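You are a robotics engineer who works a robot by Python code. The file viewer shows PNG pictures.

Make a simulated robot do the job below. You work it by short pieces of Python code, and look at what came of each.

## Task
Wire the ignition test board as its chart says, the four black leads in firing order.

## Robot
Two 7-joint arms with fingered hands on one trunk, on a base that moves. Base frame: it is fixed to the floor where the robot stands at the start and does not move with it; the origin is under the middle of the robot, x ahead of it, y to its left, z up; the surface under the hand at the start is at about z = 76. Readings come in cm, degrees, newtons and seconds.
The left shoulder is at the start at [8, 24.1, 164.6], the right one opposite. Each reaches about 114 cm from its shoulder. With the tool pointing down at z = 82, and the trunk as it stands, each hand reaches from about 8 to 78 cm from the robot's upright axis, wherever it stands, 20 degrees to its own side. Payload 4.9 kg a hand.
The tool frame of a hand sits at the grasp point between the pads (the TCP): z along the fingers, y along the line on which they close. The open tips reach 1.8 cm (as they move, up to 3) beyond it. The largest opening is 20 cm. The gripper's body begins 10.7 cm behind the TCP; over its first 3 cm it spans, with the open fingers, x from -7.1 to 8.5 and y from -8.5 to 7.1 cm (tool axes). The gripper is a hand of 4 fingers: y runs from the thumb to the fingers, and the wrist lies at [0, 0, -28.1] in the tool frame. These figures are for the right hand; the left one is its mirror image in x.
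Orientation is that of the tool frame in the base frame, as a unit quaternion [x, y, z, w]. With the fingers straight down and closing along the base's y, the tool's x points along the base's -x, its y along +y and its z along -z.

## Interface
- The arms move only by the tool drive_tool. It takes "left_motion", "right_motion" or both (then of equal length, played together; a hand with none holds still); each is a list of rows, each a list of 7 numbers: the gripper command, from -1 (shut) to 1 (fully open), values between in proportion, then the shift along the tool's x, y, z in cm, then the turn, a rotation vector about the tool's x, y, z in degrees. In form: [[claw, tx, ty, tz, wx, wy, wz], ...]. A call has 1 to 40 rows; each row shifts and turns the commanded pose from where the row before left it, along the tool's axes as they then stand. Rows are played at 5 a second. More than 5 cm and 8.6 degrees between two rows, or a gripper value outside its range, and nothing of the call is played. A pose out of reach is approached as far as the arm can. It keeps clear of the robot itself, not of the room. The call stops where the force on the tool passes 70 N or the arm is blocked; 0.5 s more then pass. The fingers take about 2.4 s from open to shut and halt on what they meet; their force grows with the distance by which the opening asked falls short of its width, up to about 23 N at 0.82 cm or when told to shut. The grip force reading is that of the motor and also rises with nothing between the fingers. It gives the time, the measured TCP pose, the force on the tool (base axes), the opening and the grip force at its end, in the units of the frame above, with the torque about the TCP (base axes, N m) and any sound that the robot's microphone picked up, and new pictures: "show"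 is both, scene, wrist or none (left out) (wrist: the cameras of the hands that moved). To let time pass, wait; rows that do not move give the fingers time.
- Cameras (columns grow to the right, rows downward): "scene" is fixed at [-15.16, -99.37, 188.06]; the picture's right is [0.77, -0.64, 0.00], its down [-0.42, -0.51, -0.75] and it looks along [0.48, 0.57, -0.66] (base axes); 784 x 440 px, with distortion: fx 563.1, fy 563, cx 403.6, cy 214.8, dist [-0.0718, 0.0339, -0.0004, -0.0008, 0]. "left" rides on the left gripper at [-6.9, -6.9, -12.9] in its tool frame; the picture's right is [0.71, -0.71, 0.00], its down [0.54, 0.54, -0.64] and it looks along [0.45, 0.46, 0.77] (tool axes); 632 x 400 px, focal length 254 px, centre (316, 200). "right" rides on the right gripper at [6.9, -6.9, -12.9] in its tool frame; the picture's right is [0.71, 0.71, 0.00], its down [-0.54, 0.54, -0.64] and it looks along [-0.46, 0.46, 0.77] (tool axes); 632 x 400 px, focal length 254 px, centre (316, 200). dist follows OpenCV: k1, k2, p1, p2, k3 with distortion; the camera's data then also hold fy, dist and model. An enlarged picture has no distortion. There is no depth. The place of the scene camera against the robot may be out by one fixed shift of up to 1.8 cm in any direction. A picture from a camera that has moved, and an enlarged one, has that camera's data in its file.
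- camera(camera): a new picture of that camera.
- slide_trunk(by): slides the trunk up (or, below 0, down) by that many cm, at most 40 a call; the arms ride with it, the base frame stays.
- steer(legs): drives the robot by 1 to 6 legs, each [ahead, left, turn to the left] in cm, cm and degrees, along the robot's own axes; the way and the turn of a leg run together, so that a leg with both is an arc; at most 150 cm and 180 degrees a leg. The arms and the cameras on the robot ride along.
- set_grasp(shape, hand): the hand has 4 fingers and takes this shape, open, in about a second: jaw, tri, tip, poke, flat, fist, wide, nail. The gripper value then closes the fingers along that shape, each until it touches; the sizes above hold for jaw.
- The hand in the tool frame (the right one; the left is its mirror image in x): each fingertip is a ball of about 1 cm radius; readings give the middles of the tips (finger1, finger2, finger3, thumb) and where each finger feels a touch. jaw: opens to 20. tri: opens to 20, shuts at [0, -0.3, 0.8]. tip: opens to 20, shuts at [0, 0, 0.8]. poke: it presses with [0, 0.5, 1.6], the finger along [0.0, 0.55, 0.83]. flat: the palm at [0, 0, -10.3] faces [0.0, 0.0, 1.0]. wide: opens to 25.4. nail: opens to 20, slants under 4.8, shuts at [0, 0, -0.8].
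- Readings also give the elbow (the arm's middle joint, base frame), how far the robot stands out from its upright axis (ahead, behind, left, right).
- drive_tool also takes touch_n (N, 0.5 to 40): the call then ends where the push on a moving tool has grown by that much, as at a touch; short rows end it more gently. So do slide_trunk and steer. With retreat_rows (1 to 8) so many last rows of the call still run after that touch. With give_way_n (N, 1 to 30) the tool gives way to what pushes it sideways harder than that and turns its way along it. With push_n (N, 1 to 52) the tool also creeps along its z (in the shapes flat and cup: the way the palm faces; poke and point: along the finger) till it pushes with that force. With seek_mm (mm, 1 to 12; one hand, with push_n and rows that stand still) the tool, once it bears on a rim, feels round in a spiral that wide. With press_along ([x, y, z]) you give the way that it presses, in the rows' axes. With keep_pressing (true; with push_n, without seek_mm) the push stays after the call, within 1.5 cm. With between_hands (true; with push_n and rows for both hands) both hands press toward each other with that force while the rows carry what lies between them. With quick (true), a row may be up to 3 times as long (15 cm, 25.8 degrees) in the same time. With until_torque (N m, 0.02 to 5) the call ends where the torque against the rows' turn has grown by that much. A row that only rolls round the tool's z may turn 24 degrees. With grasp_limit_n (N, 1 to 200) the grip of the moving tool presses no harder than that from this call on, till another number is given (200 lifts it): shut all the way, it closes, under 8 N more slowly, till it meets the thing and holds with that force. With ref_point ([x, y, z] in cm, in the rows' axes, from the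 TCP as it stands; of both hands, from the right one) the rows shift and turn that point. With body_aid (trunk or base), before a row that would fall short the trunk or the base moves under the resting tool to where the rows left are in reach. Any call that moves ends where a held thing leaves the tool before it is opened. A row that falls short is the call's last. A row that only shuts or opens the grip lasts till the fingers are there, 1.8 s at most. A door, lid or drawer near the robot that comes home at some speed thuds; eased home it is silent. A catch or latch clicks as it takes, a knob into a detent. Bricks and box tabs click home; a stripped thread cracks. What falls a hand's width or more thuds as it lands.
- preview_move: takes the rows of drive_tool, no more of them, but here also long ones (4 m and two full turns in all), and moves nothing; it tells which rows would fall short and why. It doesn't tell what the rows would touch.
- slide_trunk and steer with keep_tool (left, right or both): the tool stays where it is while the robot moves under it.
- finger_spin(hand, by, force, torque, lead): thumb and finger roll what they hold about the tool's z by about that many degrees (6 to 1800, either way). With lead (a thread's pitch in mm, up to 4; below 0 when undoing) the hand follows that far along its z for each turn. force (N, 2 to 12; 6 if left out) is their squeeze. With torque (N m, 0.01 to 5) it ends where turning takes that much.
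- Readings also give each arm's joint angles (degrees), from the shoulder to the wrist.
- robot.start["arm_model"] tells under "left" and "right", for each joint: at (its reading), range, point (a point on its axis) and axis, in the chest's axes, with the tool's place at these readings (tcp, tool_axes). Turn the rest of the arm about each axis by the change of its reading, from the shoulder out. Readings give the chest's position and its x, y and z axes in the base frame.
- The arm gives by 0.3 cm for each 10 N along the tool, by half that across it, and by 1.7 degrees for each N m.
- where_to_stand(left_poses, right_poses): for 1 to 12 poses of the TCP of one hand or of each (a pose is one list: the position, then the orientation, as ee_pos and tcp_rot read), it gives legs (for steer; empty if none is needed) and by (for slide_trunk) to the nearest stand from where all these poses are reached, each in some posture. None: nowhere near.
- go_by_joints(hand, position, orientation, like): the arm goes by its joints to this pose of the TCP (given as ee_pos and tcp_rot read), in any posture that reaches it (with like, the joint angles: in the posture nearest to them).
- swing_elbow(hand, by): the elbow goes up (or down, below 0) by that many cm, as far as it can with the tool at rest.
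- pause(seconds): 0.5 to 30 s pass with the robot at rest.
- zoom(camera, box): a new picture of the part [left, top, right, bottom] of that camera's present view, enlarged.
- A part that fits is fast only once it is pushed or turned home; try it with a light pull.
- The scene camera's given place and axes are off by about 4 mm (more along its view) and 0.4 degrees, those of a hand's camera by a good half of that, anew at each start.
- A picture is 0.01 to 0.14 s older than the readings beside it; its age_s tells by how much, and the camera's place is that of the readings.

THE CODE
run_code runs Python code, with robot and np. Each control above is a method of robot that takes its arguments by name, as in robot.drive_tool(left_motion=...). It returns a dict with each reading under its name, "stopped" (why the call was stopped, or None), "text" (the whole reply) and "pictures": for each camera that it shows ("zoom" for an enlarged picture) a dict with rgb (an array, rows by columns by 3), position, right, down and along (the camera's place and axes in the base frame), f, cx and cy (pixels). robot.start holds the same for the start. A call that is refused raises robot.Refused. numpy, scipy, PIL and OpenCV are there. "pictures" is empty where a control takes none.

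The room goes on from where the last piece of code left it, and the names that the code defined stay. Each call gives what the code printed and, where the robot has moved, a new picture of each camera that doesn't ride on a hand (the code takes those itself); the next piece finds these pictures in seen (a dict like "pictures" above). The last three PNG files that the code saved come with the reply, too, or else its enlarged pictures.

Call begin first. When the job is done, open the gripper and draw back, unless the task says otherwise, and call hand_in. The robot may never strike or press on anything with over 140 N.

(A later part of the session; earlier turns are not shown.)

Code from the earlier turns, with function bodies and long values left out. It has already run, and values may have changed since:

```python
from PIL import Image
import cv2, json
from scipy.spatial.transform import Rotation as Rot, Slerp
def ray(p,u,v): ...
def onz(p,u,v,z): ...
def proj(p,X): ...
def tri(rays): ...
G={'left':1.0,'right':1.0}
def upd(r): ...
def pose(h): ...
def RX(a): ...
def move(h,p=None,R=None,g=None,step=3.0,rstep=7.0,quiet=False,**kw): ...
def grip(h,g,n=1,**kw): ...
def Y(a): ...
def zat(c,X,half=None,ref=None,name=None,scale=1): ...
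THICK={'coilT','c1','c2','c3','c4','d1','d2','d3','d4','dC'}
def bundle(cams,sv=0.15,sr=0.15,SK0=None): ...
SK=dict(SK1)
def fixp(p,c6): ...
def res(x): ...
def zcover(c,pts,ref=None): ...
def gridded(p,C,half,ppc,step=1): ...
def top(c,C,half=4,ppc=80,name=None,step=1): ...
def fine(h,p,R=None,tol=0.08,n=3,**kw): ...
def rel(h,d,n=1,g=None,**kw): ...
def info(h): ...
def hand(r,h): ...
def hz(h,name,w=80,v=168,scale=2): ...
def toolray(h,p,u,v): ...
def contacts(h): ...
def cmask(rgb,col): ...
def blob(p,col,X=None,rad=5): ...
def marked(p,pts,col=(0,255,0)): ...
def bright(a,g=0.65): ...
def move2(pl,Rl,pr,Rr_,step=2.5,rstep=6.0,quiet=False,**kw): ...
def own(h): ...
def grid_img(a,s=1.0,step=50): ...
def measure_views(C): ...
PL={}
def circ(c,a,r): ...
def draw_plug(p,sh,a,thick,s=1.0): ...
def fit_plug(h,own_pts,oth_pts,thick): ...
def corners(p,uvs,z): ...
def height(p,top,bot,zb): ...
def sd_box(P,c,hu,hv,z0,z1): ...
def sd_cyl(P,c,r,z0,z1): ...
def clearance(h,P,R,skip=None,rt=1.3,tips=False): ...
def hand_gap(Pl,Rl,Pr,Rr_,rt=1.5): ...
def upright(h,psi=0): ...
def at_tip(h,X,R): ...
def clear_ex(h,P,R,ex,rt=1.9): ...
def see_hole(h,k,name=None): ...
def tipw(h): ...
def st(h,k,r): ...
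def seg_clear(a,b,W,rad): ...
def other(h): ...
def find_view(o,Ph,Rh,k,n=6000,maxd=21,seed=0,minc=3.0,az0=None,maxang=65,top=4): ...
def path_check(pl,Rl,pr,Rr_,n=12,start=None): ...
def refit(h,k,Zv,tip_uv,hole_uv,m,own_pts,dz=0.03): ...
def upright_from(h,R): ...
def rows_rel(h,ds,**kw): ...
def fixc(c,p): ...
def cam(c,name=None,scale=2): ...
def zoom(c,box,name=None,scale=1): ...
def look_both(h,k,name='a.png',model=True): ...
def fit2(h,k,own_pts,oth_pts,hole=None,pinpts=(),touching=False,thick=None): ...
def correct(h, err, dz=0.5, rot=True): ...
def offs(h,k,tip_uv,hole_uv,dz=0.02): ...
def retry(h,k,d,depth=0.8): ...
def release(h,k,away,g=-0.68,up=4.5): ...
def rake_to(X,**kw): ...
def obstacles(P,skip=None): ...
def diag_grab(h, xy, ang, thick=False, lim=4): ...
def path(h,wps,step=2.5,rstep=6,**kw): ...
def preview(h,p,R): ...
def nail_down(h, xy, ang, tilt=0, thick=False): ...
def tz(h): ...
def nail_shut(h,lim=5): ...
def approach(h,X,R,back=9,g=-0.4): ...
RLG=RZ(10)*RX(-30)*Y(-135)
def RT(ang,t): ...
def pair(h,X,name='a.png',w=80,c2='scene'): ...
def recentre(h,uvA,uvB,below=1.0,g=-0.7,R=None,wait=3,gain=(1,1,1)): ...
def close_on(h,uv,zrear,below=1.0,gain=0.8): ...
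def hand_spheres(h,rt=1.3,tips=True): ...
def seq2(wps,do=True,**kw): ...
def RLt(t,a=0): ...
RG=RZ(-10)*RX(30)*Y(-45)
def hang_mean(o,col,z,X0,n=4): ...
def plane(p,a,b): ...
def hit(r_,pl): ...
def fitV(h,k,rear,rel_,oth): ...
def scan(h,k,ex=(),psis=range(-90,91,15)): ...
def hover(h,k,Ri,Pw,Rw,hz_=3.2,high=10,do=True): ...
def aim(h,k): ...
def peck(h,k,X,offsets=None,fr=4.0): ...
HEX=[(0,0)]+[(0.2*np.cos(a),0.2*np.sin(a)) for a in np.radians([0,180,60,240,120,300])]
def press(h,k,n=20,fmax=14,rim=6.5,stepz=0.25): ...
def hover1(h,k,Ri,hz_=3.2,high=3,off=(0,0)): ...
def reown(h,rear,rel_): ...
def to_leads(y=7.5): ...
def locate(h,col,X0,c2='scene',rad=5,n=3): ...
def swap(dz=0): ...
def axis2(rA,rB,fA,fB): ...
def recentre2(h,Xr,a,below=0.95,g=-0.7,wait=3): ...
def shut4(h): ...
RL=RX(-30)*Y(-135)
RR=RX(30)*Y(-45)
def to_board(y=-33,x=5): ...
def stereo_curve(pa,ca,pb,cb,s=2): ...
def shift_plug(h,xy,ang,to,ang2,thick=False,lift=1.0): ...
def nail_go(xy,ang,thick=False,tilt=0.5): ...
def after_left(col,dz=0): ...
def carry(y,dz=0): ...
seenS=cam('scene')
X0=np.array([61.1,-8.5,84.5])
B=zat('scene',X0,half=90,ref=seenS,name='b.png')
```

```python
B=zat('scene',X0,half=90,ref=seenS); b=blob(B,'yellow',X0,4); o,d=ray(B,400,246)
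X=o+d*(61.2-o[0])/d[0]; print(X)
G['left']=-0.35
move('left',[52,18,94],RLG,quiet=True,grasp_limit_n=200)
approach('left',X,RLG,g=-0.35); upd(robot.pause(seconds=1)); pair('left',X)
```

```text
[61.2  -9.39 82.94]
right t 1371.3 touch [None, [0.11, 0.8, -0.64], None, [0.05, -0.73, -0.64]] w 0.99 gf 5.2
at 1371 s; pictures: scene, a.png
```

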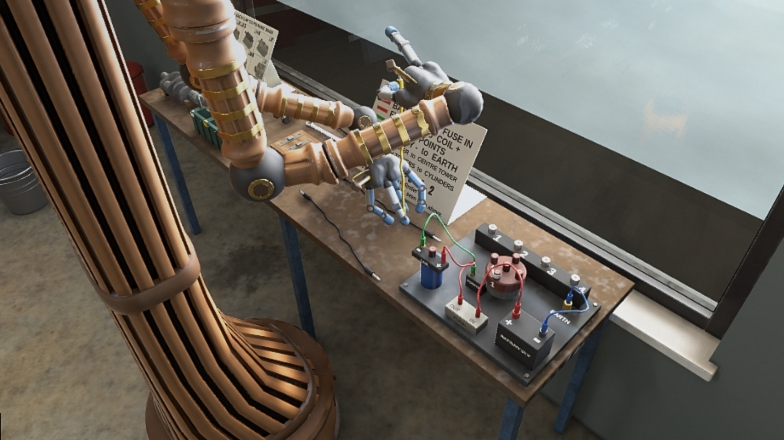

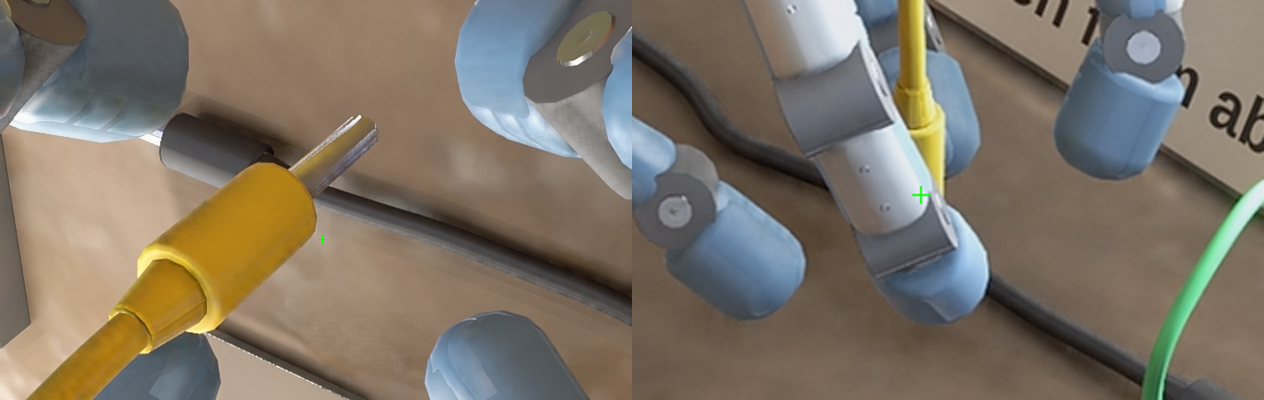

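```python
Xr=recentre('left',(178,289),(917,117),below=1.0,g=-0.64); pair('left',Xr)
```

```text
rear [60.18 -9.45 86.07] res 0.06 move [-0.7  -0.71  2.21]
right t 1374.1 touch [None, [0.12, 0.8, -0.7], None, [0.0, -0.77, -0.53]] w 0.99 gf 4.9
at 1374 s; pictures: scene, a.png
```

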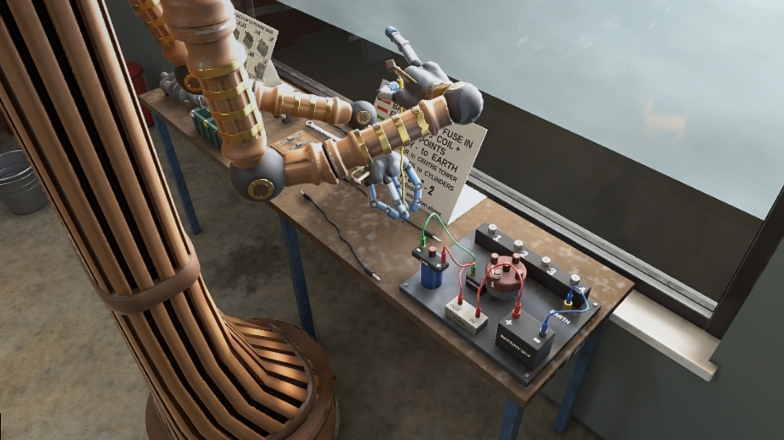

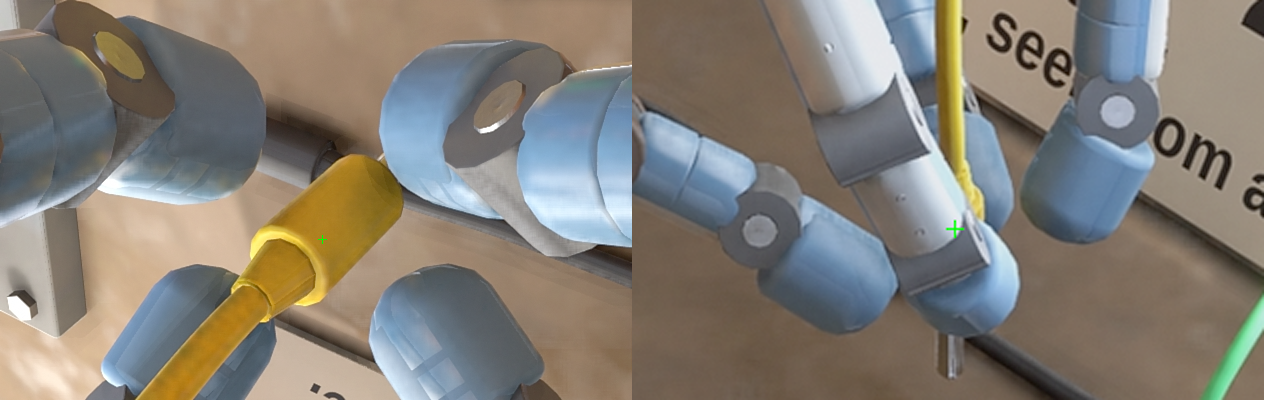

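```python
ok=close_on('left',(288,266),Xr[2],below=1.0); print(ok)
if ok:
    after_left('yellow',dz=6)
    X=hang_mean('left','yellow',100.5,np.array([57.5,-1,100.5])); print(X); zat('left',X,half=60,name='a.png')
```

```text
move [-0.06 -0.05  0.03]
left t 1377.5 pos [60.31, -9.18, 85.67] F [-0.1, -0.9, 0.4] w 1.61 gf 12.1 
   tips [[-1.52, -0.03, 0.63], [-0.02, 1.45, 0.72], [1.49, 0.07, 0.76], [-0.01, -1.66, 0.74]] 
   touch [[-0.74, 0.0, 0.47], [-0.01, 0.77, 0.6], [0.81, -0.08, 0.83], [-0.02, -0.91, 0.94]]  
True
left t 1378.4 pos [60.31, -9.18, 85.67] F [0.2, 0.4, -1.4] w 1.55 gf 20.4 
   tips [[-1.5, -0.01, 0.6], [-0.02, 1.45, 0.72], [1.38, 0.1, 0.66], [-0.1, -1.49, 0.66]] 
   touch [[-0.8, -0.06, 0.5], [-0.05, 0.71, 0.53], [0.83, -0.15, 0.75], [0.01, -0.9, 0.86]]  
left t 1381.5 touch [[-0.81, 0.07, 0.53], [0.01, 0.71, 0.54], [0.81, -0.15, 0.83], [0.06, -0.9, 0.78]] w 1.6 gf 20.0
right t 1381.5 touch [None, [0.1, 0.77, -0.65], None, [-0.04, -0.66, -0.66]] w 1.0 gf 5.0
left t 1383.7 touch [[-0.8, -0.04, 0.5], [0.04, 0.66, 0.51], [0.71, -0.1, 0.73], [0.03, -0.88, 0.82]] w 1.61 gf 20.2
right t 1383.7 touch [None, [0.4, 0.74, -0.53], None, [0.38, -0.52, -0.56]] w 0.89 gf 2.8
t 1385.0 L [57.59, 4.32, 121.12] R [57.7, -12.71, 108.58] err 8.01 6.74 cm 3.5 9.3 deg stopped in row 4 (right hand): the held thing left the tool; the commanded pose is now the measured one
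left t 1385.0 touch [[-0.81, -0.02, 0.47], [0.03, 0.63, 0.5], [0.68, -0.05, 0.78], [-0.01, -0.89, 0.81]] w 1.61 gf 20.3
right t 1385.0 touch None w 0.0 gf 0.1
stopped in row 4 (right hand): the held thing left the tool; the commanded pose is now the measured one
left t 1420.9 touch [[-0.84, -0.12, 0.52], [0.0, 0.64, 0.49], [0.83, -0.11, 0.77], [0.0, -0.91, 0.82]] w 1.54 gf 20.0
[[nan nan nan nan]
 [nan nan nan nan]] width 0.0
[nan nan nan]
Traceback (most recent call last):
  File "code167", line 4, in <module>
    X=hang_mean('left','yellow',100.5,np.array([57.5,-1,100.5])); print(X); zat('left',X,half=60,name='a.png')
                                                                            ~~~^^^^^^^^^^^^^^^^^^^^^^^^^^^^^^^
  File "code10", line 14, in zat
    return zoom(c,[u-hw,v-hh,u+hw,v+hh],name,scale)
  File "code66", line 17, in zoom
    r=upd(robot.zoom(camera=c,box=[int(round(b)) for b in box])); z=fixc(c,r['pictures']['zoom'])
                                       ~~~~~^^^
ValueError: cannot convert float NaN to integer
at 1423 s; pictures: scene, b.png, c.png
```

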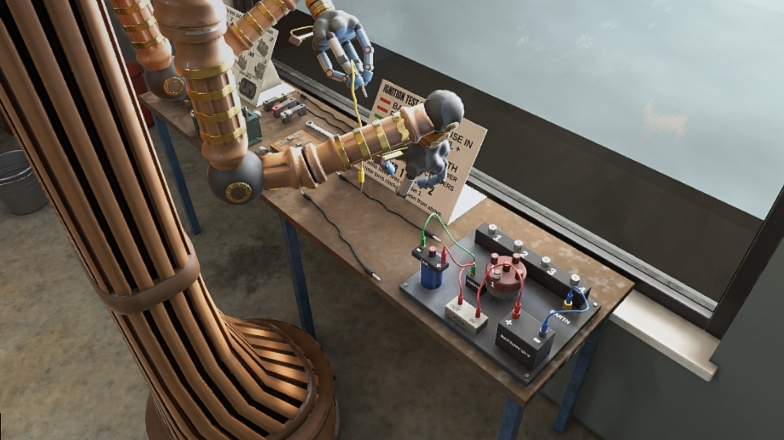

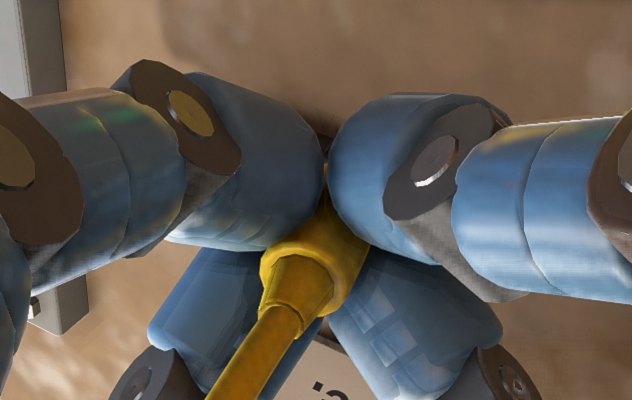

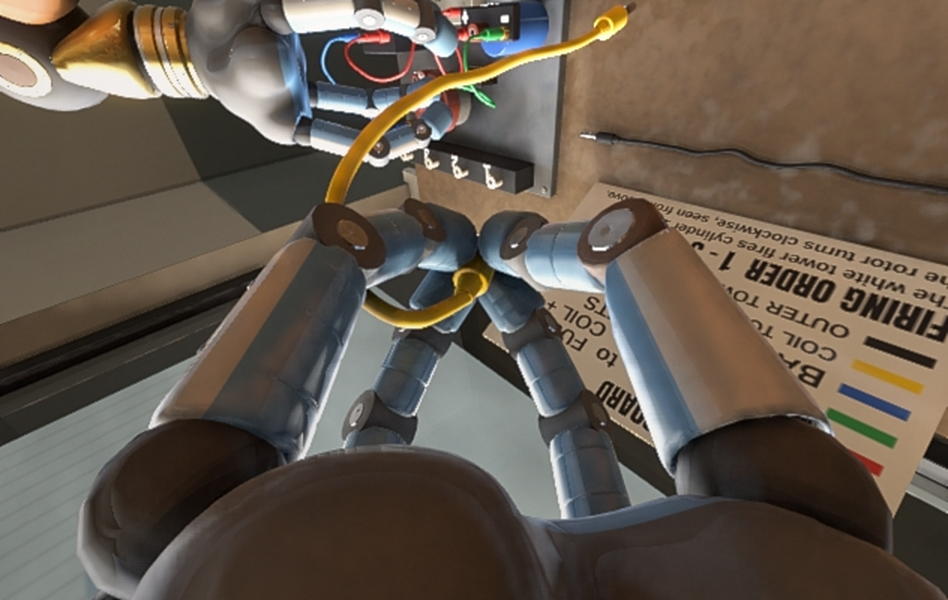

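```python
move('left',[62,3,127],RLt(48),step=0.7,quiet=True); move('right',[50,-24,106],RG,quiet=True); upd(robot.pause(seconds=8)); tz('left')
seenS=cam('scene','c.png',1.5); pl=cam('left','b.png',1.5)
```

```text
left t 1435.0 touch [[-0.81, -0.1, 0.53], [0.05, 0.68, 0.48], [0.86, -0.07, 0.74], [-0.03, -0.88, 0.71]] w 1.53 gf 20.4
at 1435 s; pictures: scene, c.png, b.png
```

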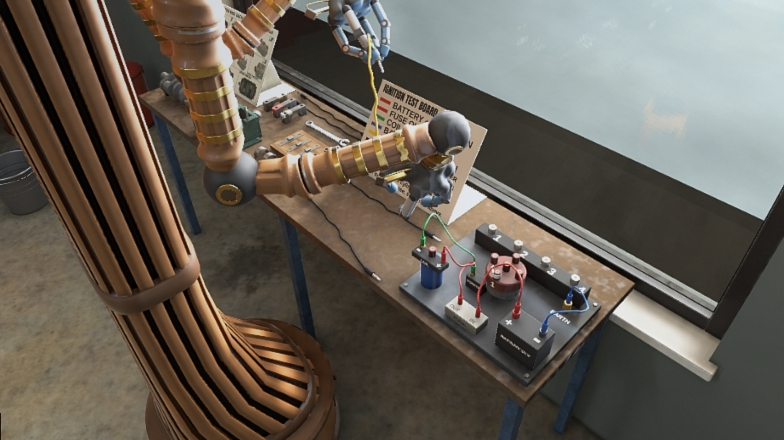

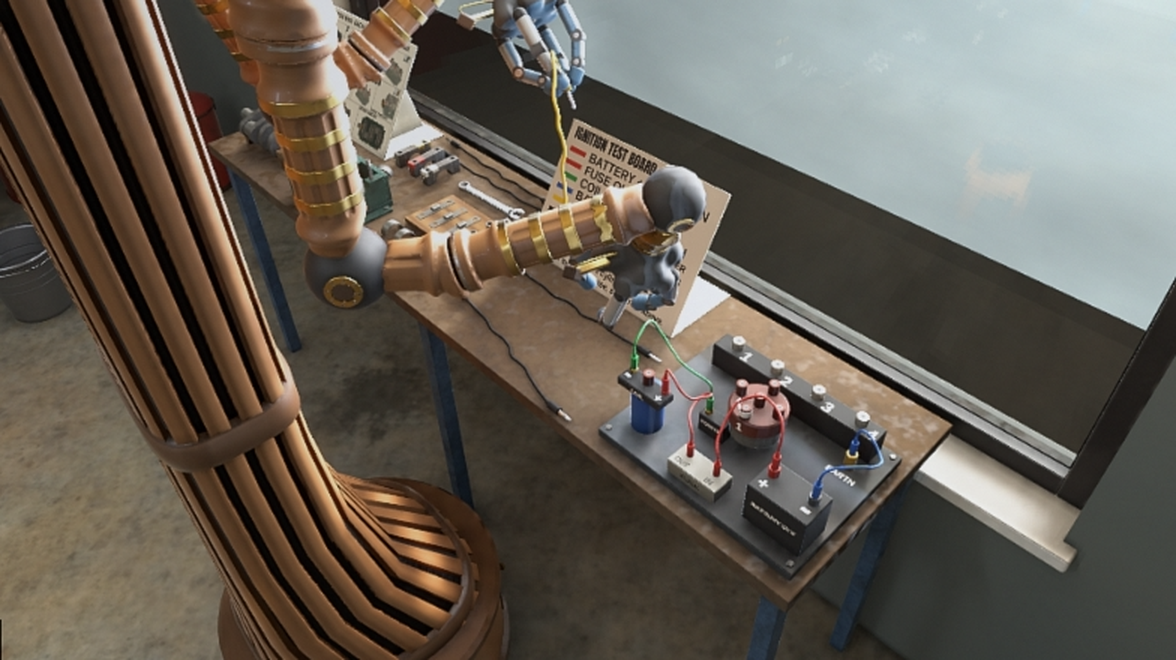

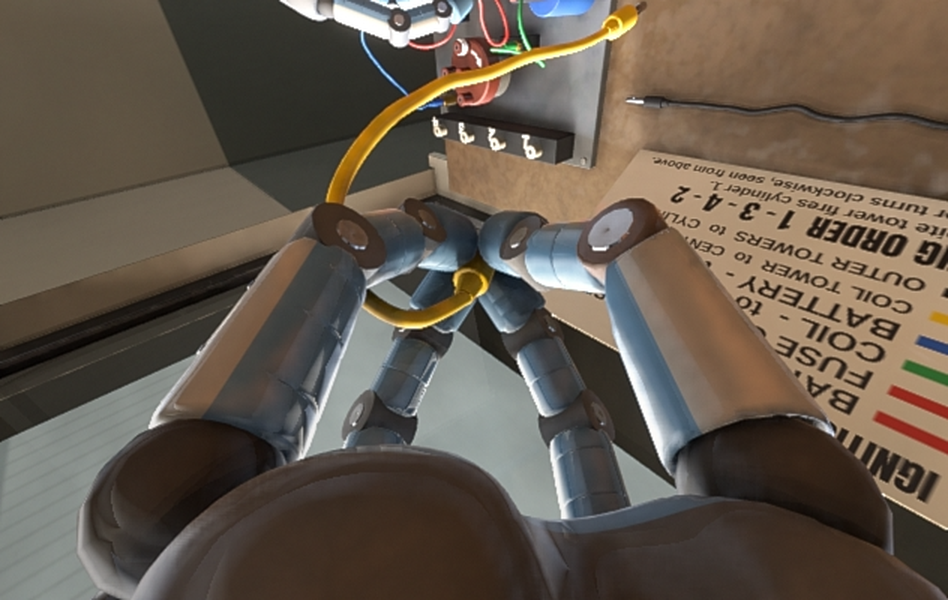

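```python
o,d=ray(pl,622/1.5,20/1.5)
o1,d1=ray(seenS,563/1.5,150/1.5); _,d2=ray(seenS,566/1.5,200/1.5); n=np.cross(d1,d2); t=((o1-o)@n)/(d@n); X0=o+t*d; print(X0, onz(pl,622/1.5,20/1.5,102))
G['right']=-0.3
lean=RG.apply([0,0,-1]); lean[2]=0; lean/=np.linalg.norm(lean)
move('right',X0-RG.apply([0,0,0.7])+lean*7+[0,0,0],RG,quiet=True)
pr=cam('right','b.png',1.5); zat('left',X0,half=60,name='a.png')
```

```text
[ 54.77  -6.51 103.34] [ 54.86  -7.3  102.  ]
at 1437 s; pictures: scene, b.png, a.png
```

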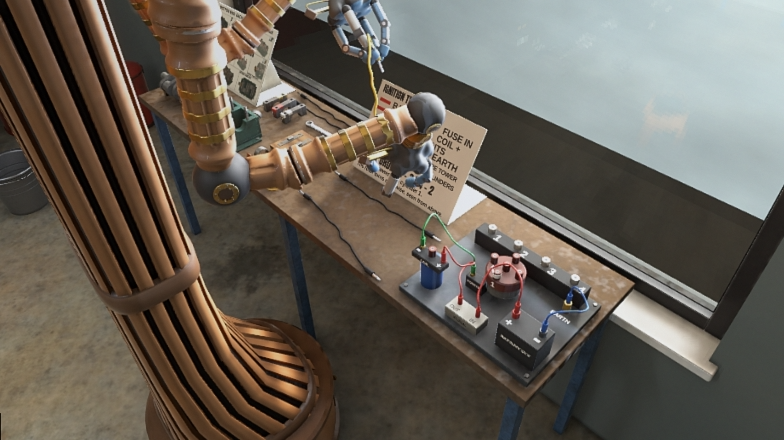

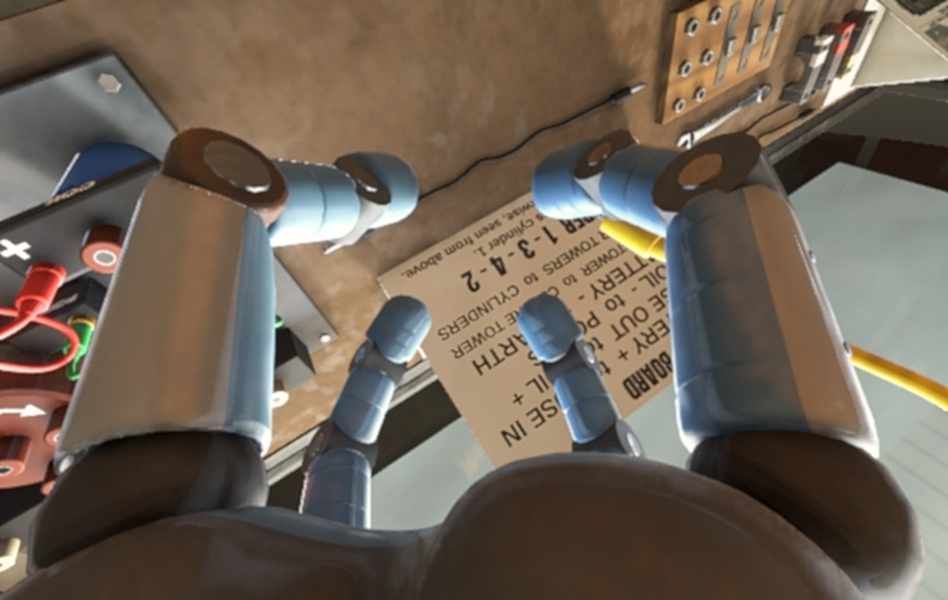

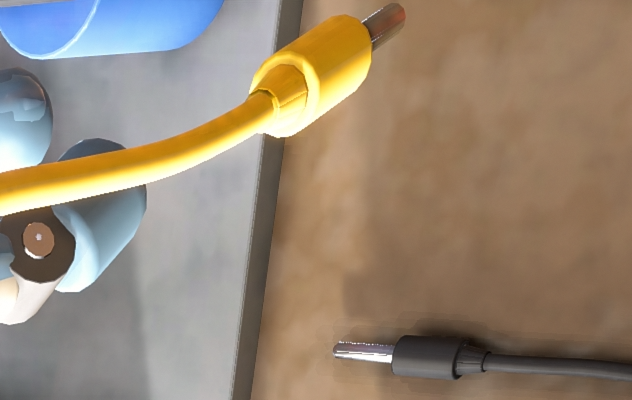

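```python
zl=zat('left',X0,half=60)
X,e=tri([ray(zl,313,76),ray(pr,626/1.5,232/1.5)]); print(X,e)
P=X-RG.apply([0,0,0.7])
path('right',[(P+lean*4.5,RG),(P+lean*0.5,RG)],step=1.2); upd(robot.pause(seconds=1)); pair('right',X,c2='left')
```

```text
[ 54.76  -5.75 104.71] [0.03631780110776172, 0.03631780110776266]
left t 1439.5 touch [[-0.84, -0.09, 0.55], [-0.02, 0.74, 0.43], [0.83, -0.08, 0.85], [-0.02, -0.88, 0.77]] w 1.53 gf 20.2
at 1440 s; pictures: scene, a.png
```

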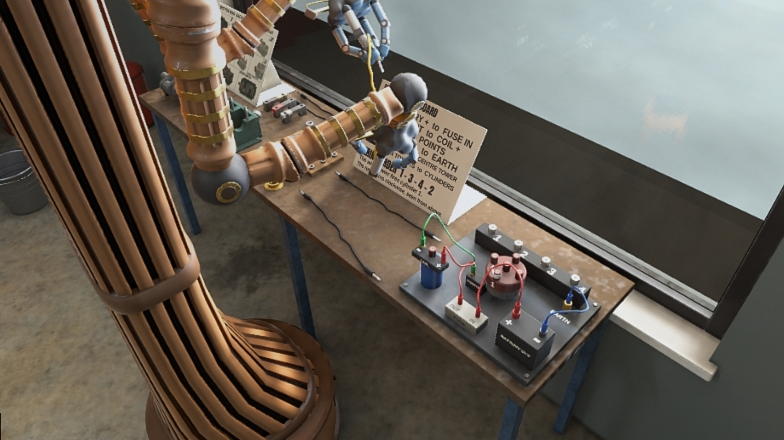

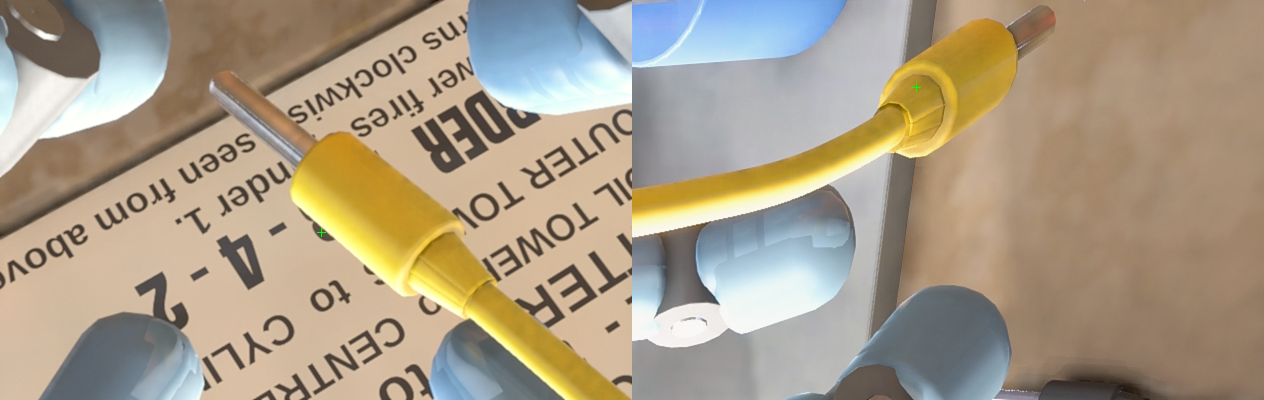

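```python
Xr,a=axis2((431,258),(919,110),(219,82),(1046,15))
print(np.degrees(np.arccos(pose('right')[1].inv().apply(a)[2])))
recentre2('right',Xr,a,below=1.0,g=-0.64); pair('right',X,c2='left')
```

```text
rear [ 55.02  -5.37 106.14] front [ 53.85  -6.26 100.81] len 5.53 axis [-0.21 -0.16 -0.96] res [0.03 0.03] [0.01 0.01]
42.26117932165598
move [-0.03  0.94  0.55]
left t 1442.1 touch [[-0.79, -0.1, 0.52], [-0.04, 0.73, 0.48], [0.84, -0.08, 0.81], [0.07, -0.96, 0.75]] w 1.53 gf 19.7
at 1442 s; pictures: scene, a.png
```

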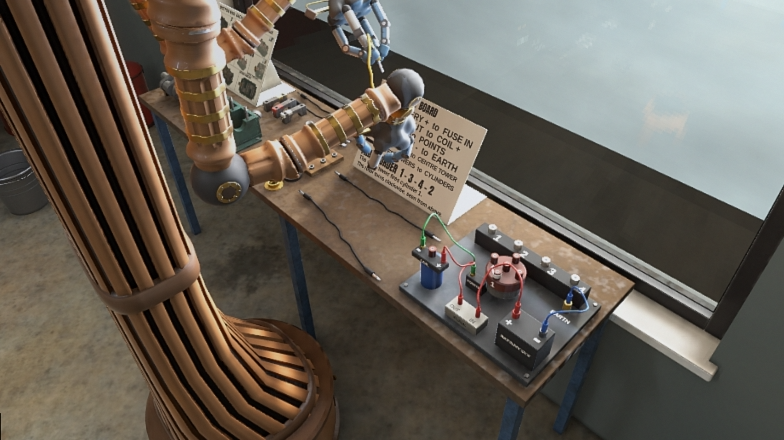

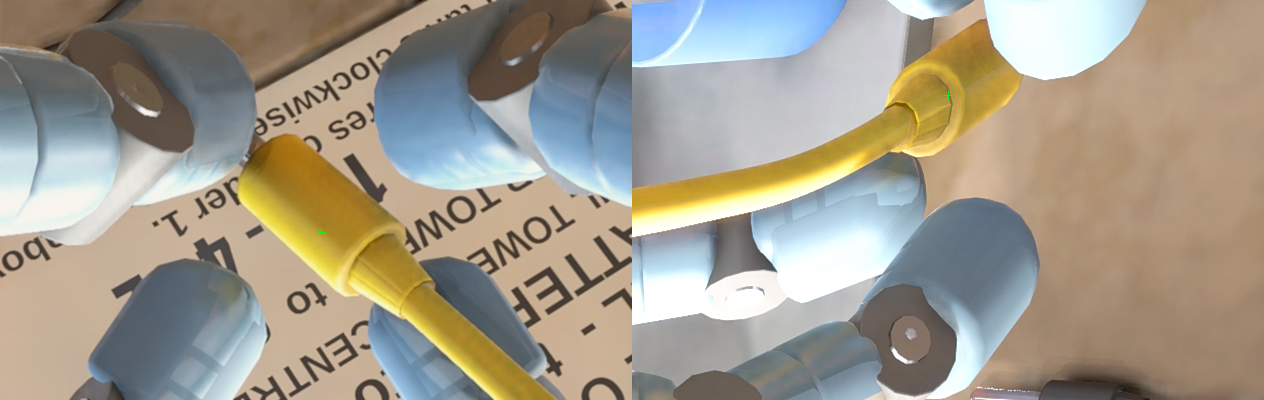

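```python
def lean_to(h,Xr,a,to=29,below=1.0):
    P,R=pose(h); z=R.apply([0,0,1]); ax=np.cross(z,a); th=np.degrees(np.arcsin(np.linalg.norm(ax))); ax/=np.linalg.norm(ax)
    R2=Rot.from_rotvec(ax*np.radians(max(0,th-to)))*R
    move(h,Xr+a*below-R2.apply([0,0,0.7]),R2,step=0.8,rstep=3,quiet=True)
lean_to('right',Xr,a); grip('right',G['right'],3); pair('right',X,c2='left'); print(hand_gap(*pose('left'),*pose('right')))
```

```text
left t 1444.8 touch [[-0.76, -0.15, 0.52], [0.0, 0.69, 0.45], [0.78, -0.03, 0.76], [-0.09, -0.97, 0.74]] w 1.53 gf 20.0
8.527897893813734
at 1445 s; pictures: scene, a.png
```

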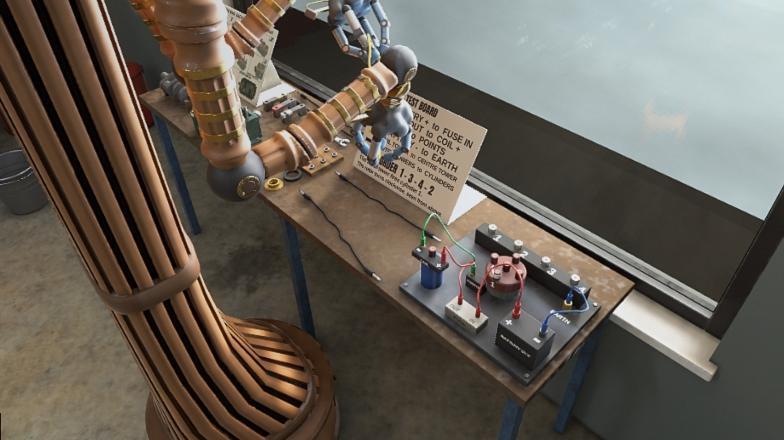

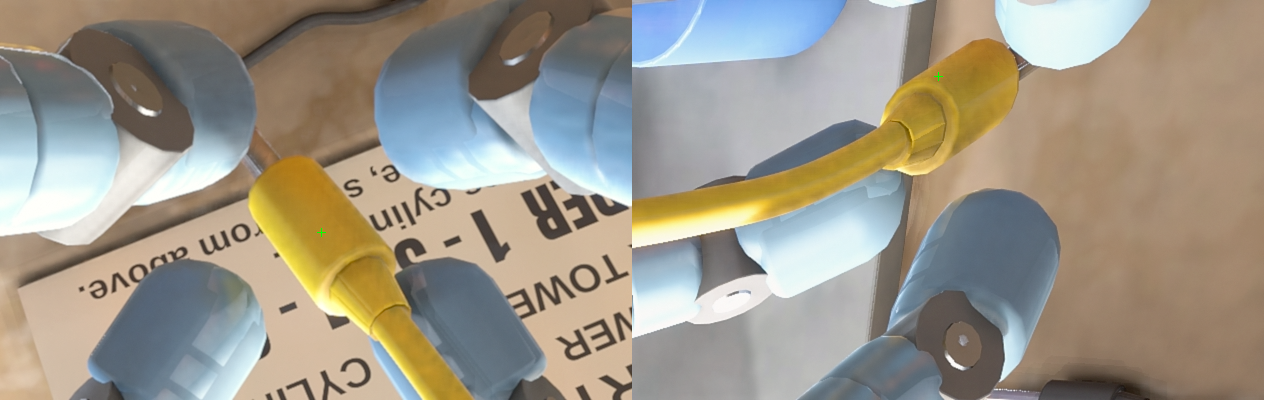

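```python
Xr2,a2=axis2((355,279),(921,128),(284,185),(987,76))
recentre2('right',(Xr+Xr2*2)/3,a,below=1.0,g=None)
ok=shut4('right'); print(ok); hz('right','b.png',scale=1)
if ok:
    seq2([([56,9,121],RLt(45),[52,-6,108],RR),([48,16,113],RL,[48,-2,113],RR)])
    r=to_board(-37); by=r['robot x, y, heading'][1]
    measure_views([45,by,113])
```

```text
rear [ 55.3   -5.36 105.95] front [ 54.68  -5.73 103.45] len 2.61 axis [-0.24 -0.14 -0.96] res [0.04 0.04] [0. 0.]
move [ 0.38  0.09 -0.27]
right t 1448.0 pos [55.17, -5.7, 105.62] F [0.4, 0.8, 0.7] w 1.09 gf 12.5 
   tips [[1.26, -0.05, 0.83], [-0.02, 1.42, 0.8], [-1.71, 0.13, 0.8], [0.05, -1.52, 0.76]] 
   touch [[0.64, 0.05, 0.57], [-0.04, 0.88, 0.62], [-0.9, 0.03, 0.84], [-0.1, -0.79, 0.97]]  
right t 1448.9 pos [55.17, -5.7, 105.62] F [-0.2, -0.8, 0.0] w 1.09 gf 19.6 
   tips [[1.09, -0.07, 0.67], [-0.02, 1.42, 0.8], [-1.58, 0.0, 0.81], [0.07, -1.43, 0.78]] 
   touch [[0.63, -0.14, 0.61], [0.0, 0.79, 0.6], [-1.04, 0.0, 0.86], [-0.15, -0.73, 0.88]]  
True
{'gap': 8.7, 'left': (29.5, 'chart'), 'right': (19.6, 'plug_coil-'), 'maxd': np.float64(23.5)}
{'gap': 11.2, 'left': (30.1, 'chart'), 'right': (20.7, 'plug_coil-'), 'maxd': np.float64(19.4)}
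[4.88, -37.29, 0.2] None [5.54, -37.44, 168.2]
left t 1456.4 touch [[-0.87, -0.18, 0.55], [0.01, 0.7, 0.55], [0.84, -0.05, 0.76], [-0.02, -0.86, 0.77]] w 1.53 gf 19.6
right t 1456.4 touch [[0.65, -0.01, 0.56], [-0.08, 0.8, 0.58], [-0.93, -0.07, 0.86], [-0.14, -0.78, 0.96]] w 1.07 gf 19.3
at 1462 s; pictures: scene, b.png, a.png
```

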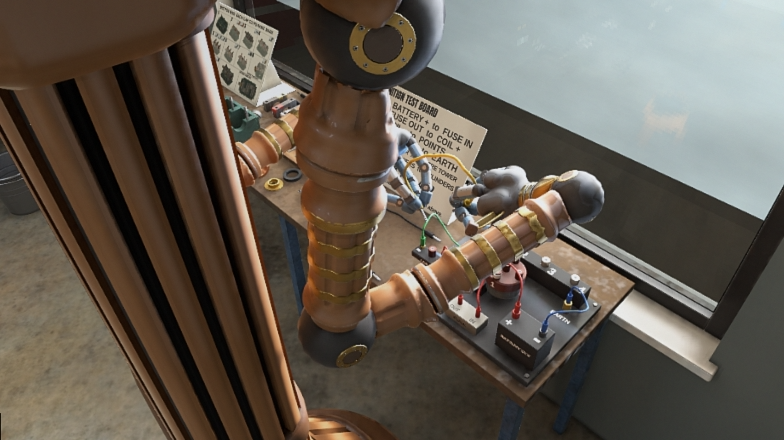

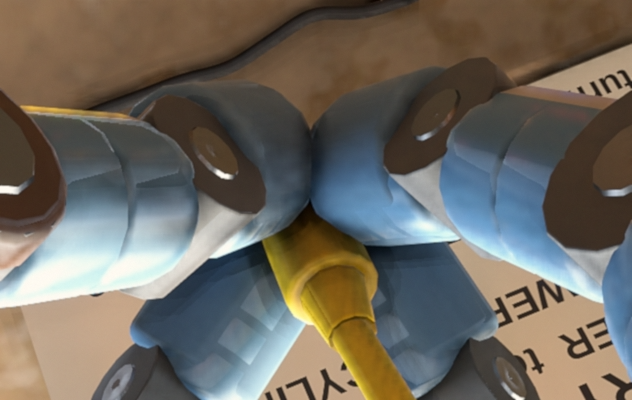

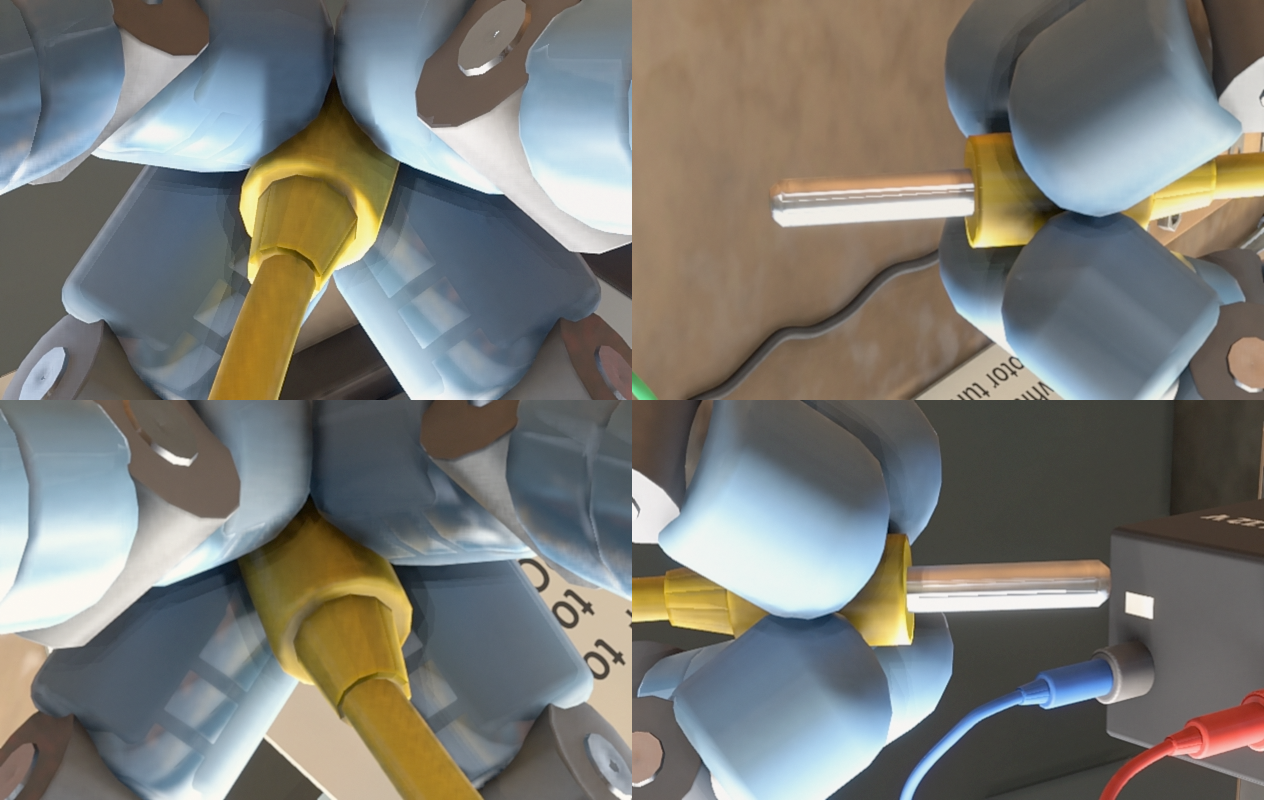

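```python
fitV('left','coilT',(309,211),(286,274),dict(tip=(772,203),sh=(972,192),rel=(1215,180)))
fitV('right','dC',(346,630),(374,698),dict(tip=(1110,583),sh=(908,589),rel=(667,598)))
print(PL)
scan('left','coilT'); scan('right','dC')
```

```text
left sh [ 0.15 -0.29  2.24] tilt in hand 10.6 world axis [-0.    0.7   0.71] tip-hole [-8.38 -6.58 18.14] dq [0.07 0.03 0.03] dh [0.03 0.01 0.01] maxres 2.1 finger clr [0.68 0.75 0.24 0.22]
right sh [-0.17 -0.26  2.1 ] tilt in hand 12.2 world axis [ 0.07 -0.69  0.72] tip-hole [-19.42   4.85  19.22] dq [ 0.02 -0.04  0.1 ] dh [ 0.01 -0.02  0.04] maxres 2.3 finger clr [0.44 0.46 0.04 0.02]
{'left': {'sh': array([ 0.15, -0.29,  2.24]), 'a': array([-0.13,  0.13, -0.98]), 'tip': array([ 0.52, -0.66,  5.04]), 'thick': True}, 'right': {'sh': array([-0.17, -0.26,  2.1 ]), 'a': array([ 0.09,  0.19, -0.98]), 'tip': array([-0.42, -0.8 ,  4.89]), 'thick': True}}
-90 plug_coil+ 0.6 plug_coil- 0.8 | -75 plug_coil+ 0.3 plug_coil- 0.5 | -60 plug_coil+ -0.5 plug_coil- -0.3 | -45 plug_coil- -1.1 plug_coil+ -1.0 | -30 plug_coil- -1.0 plug_coil+ -0.7 | -15 plug_coil- -0.1 plug_coil+ 0.1 | 0 plug_coil- 0.7 plug_coil+ 0.9 | 15 plug_coil- 0.2 plug_coil+ 0.7 | 30 plug_coil- -0.7 plug_coil+ 0.0 | 45 plug_coil- -1.4 plug_coil+ -0.7 | 60 plug_coil+ -0.8 plug_coil- -0.6 | 75 plug_coil+ -0.3 plug_coil- 0.2 | 90 plug_coil+ 0.4 plug_coil- 0.8 | 
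-90 d3 1.2 d1 1.3 | -75 d1 1.0 d2 1.3 | -60 d1 0.7 d2 1.0 | -45 d1 0.6 d2 0.9 | -30 d1 0.6 d2 0.9 | -15 d1 0.8 d2 1.0 | 0 d1 1.2 d2 1.3 | 15 d2 1.0 d4 1.3 | 30 d2 0.7 d4 1.0 | 45 d2 0.6 d4 0.9 | 60 d2 0.6 d4 0.9 | 75 d2 0.8 d4 1.0 | 90 d2 1.2 d4 1.3 |
at 1462 s; pictures: none, as the robot has not moved
```

```python
Ri=upright('right',0); Rw=RX(-38)*Y(-135)
hover('right','dC',Ri,[58,-26,103],Rw,high=10,hz_=2.5)
X,s=aim('right','dC'); tz('left'); tz('right')
zat('left',SK['dC']+[0,0,2],half=70,name='b.png')
```

```text
{'gap': 8.0, 'left': (13.6, 'plug_coil-'), 'right': (15.4, 'dC'), 'maxd': np.float64(19.1)}
{'gap': 10.9, 'left': (7.9, 'plug_coil-'), 'right': (5.4, 'dC'), 'maxd': np.float64(20.1)}
hole dC [ 64.13 -43.63  88.68] off [-0.12  0.09  0.  ] score 61 tip [ 63.93 -43.74  91.29]
left t 1467.9 touch [[-0.82, -0.14, 0.58], [-0.02, 0.7, 0.52], [0.66, -0.03, 0.78], [-0.03, -0.9, 0.82]] w 1.56 gf 19.9
right t 1467.9 touch [[0.6, -0.01, 0.66], [0.0, 0.8, 0.72], [-0.9, -0.14, 0.83], [-0.1, -0.81, 0.87]] w 1.11 gf 19.8
at 1468 s; pictures: scene, a.png, b.png
```

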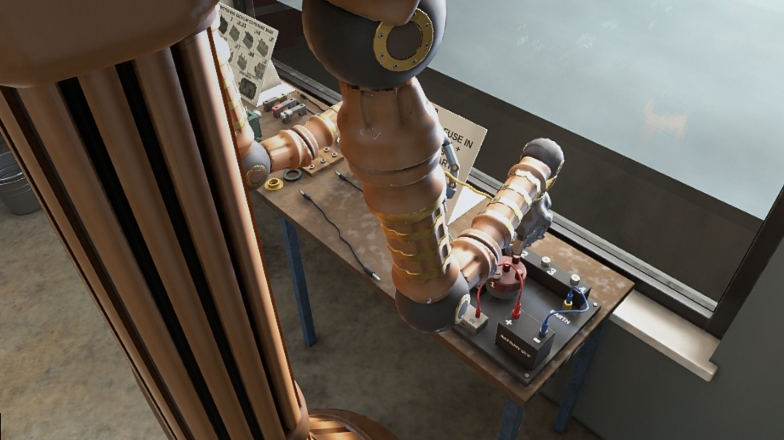

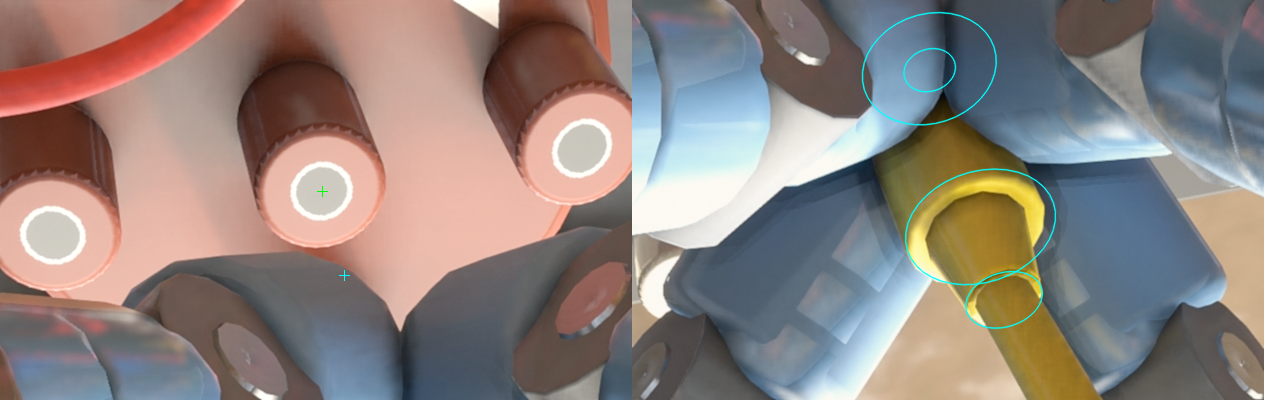

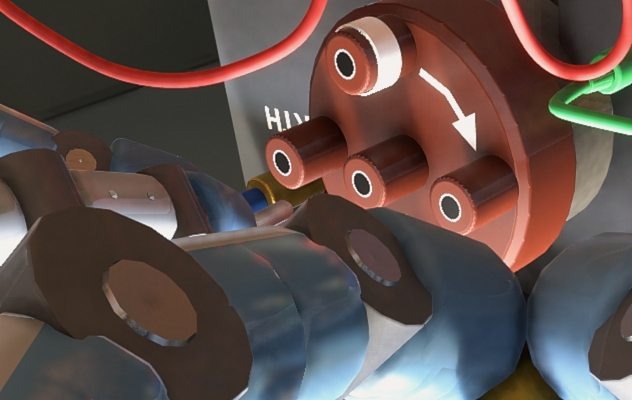

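```python
move('left',[62.5,-26,101],Rw,quiet=True,step=1)
d=X+[-0.05,0,0.6]-tipw('right'); rel('right',d,4); grip('right',-1,2)
def sideview(h,k,name='a.png',half=40):
    o=other(h); z=zat(o,SK[k]+[0,0,1.5],half=half); P,R=pose(h)
    a=draw_plug(z,P+R.apply(PL[h]['sh']),R.apply(PL[h]['a']),k in THICK); a=np.array(a); cv2.drawMarker(a,tuple(int(v) for v in proj(z,SK[k])),(0,255,0),cv2.MARKER_CROSS,10,1)
    Image.fromarray(cv2.resize(a,None,fx=1.6,fy=1.6,interpolation=cv2.INTER_CUBIC)).save(name); return z
z=sideview('right','dC'); print(tipw('right')-X)
```

```text
[ 0.07 -0.07  0.57]
at 1472 s; pictures: scene, a.png
```

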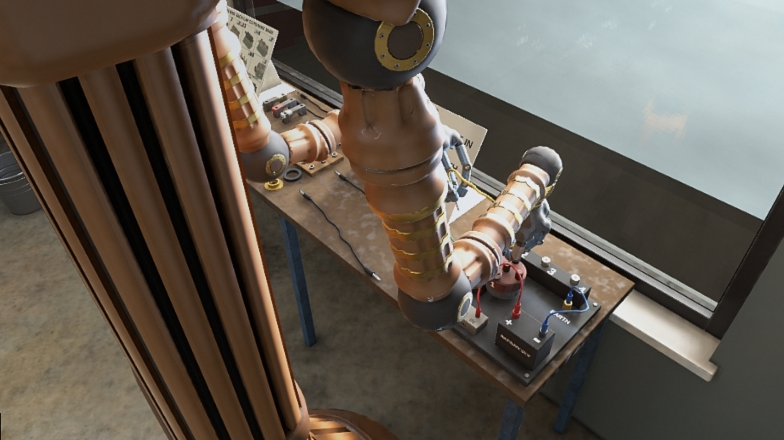

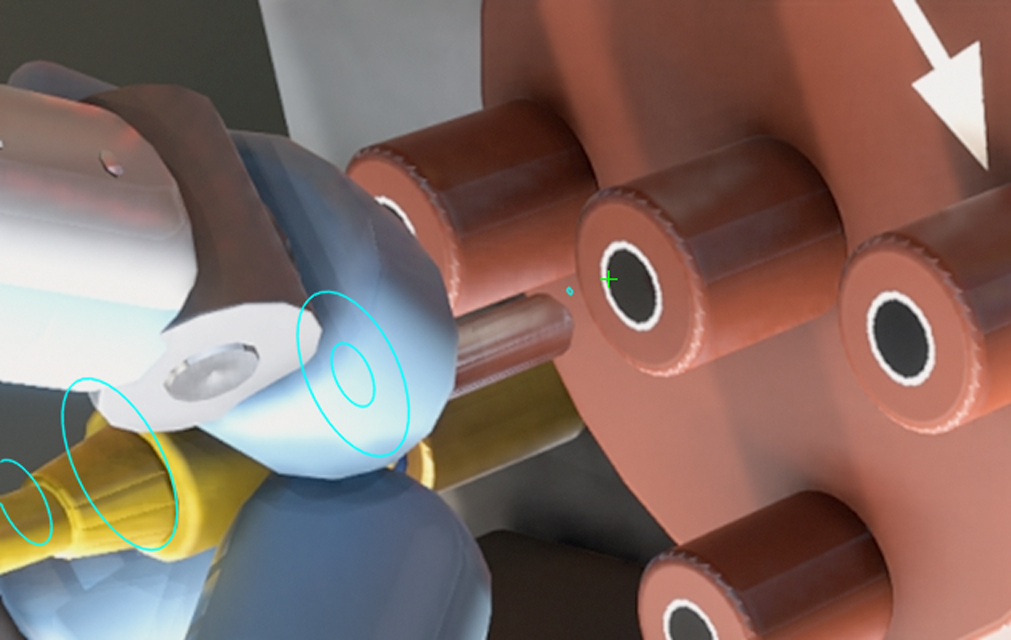

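```python
m=look_both('right','dC'); PL0=dict(PL['right'])
```

```text
at 1472 s; pictures: a.png
```

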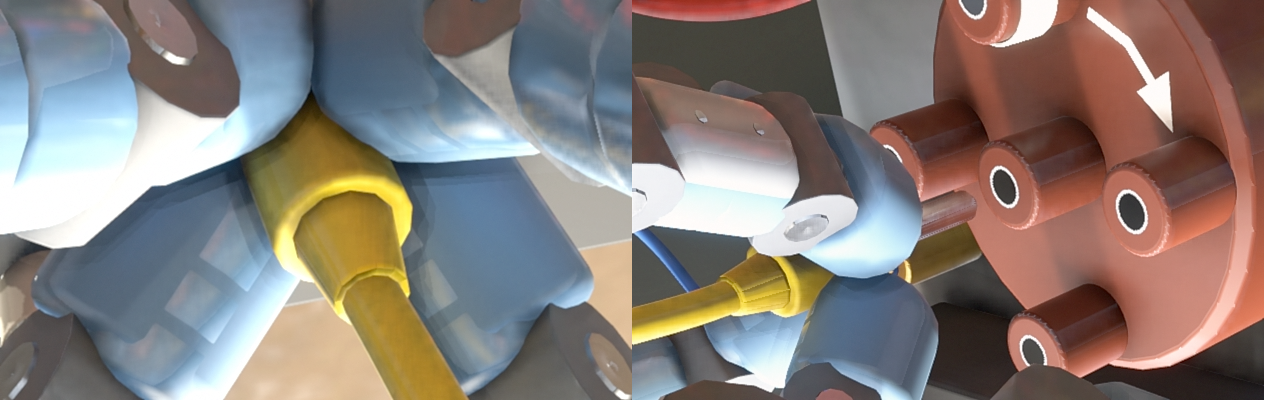

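```python
err=fit2('right','dC',dict(rear=(342,227),rel=(371,296)),dict(tip=(341,203),rear=(145,283),rel=(100,295)),hole=(372,187))
print(PL['right'],PL0)
```

```text
right sh [-0.42 -0.35  2.11] tilt in hand 15.4 world axis [-0.03  0.07  1.  ] tip-hole [ 0.27 -0.4   0.56] dq [ 0.09  0.12 -0.15] dh [0.11 0.01 0.02] maxres 1.5 finger clr [0.49 0.55 0.13 0.06]
{'sh': array([-0.42, -0.35,  2.11]), 'a': array([ 0.16,  0.21, -0.96]), 'tip': array([-0.88, -0.96,  4.86]), 'thick': True} {'sh': array([-0.17, -0.26,  2.1 ]), 'a': array([ 0.09,  0.19, -0.98]), 'tip': array([-0.42, -0.8 ,  4.89]), 'thick': True}
at 1472 s; pictures: none, as the robot has not moved
```

```python
correct('right',err,dz=0.25); grip('right',-1,2)
m=look_both('right','dC'); print(tipw('right')-SK['dC'], tipw('right')-X)
```

```text
[-0.01  0.08  0.21] [ 0.11 -0.01  0.21]
at 1474 s; pictures: scene, a.png
```

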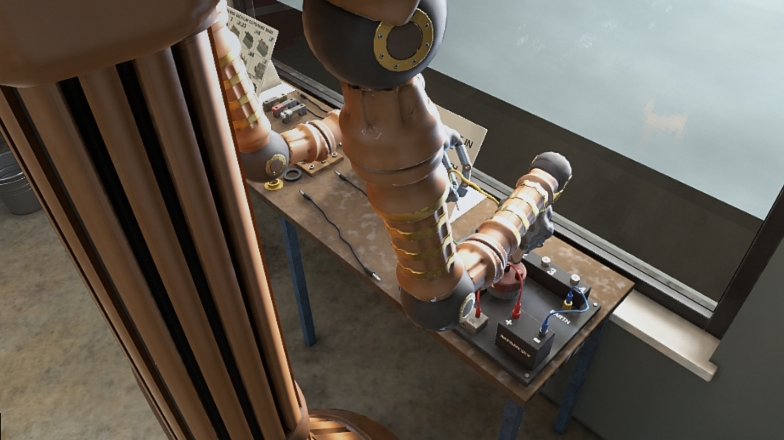

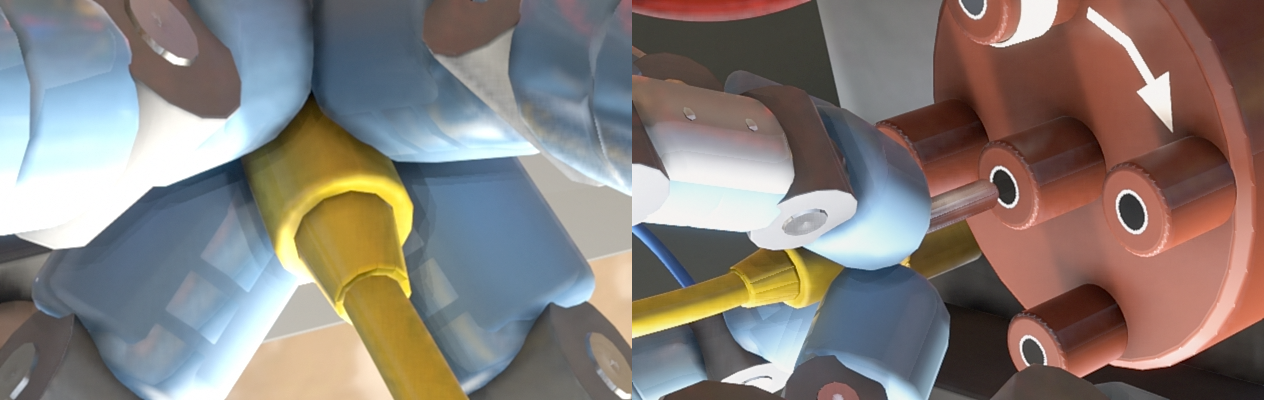

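```python
T=tipw('right'); Xh=np.array([T[0]-0.03,T[1],SK['dC'][2]])
ok=peck('right','dC',Xh,HEX); print(ok)
if ok: print(press('right','dC',n=22,stepz=0.3))
tz('right'); m=look_both('right','dC')
```

```text
try [0. 0.] tip-socket [-0.01 -0.03 -0.62] F [0.3, -0.5, 0.2]
True
-0.75:-0 | -1.24:0 | -1.33:3 | -1.57:6 | -1.81:4 | -2.05:7 | -2.21:11 | -2.23:15 | -2.57:12 | -3.05:12 | -3.27:11 heard: snap | -3.31:20 F [-2.4, -4.2, 19.6] 
True
right t 1493.5 touch [[0.58, -0.02, 0.67], [0.05, 0.81, 0.6], [-0.88, 0.03, 0.85], [-0.04, -0.79, 0.84]] w 1.13 gf 19.7
at 1494 s; pictures: scene, a.png
```

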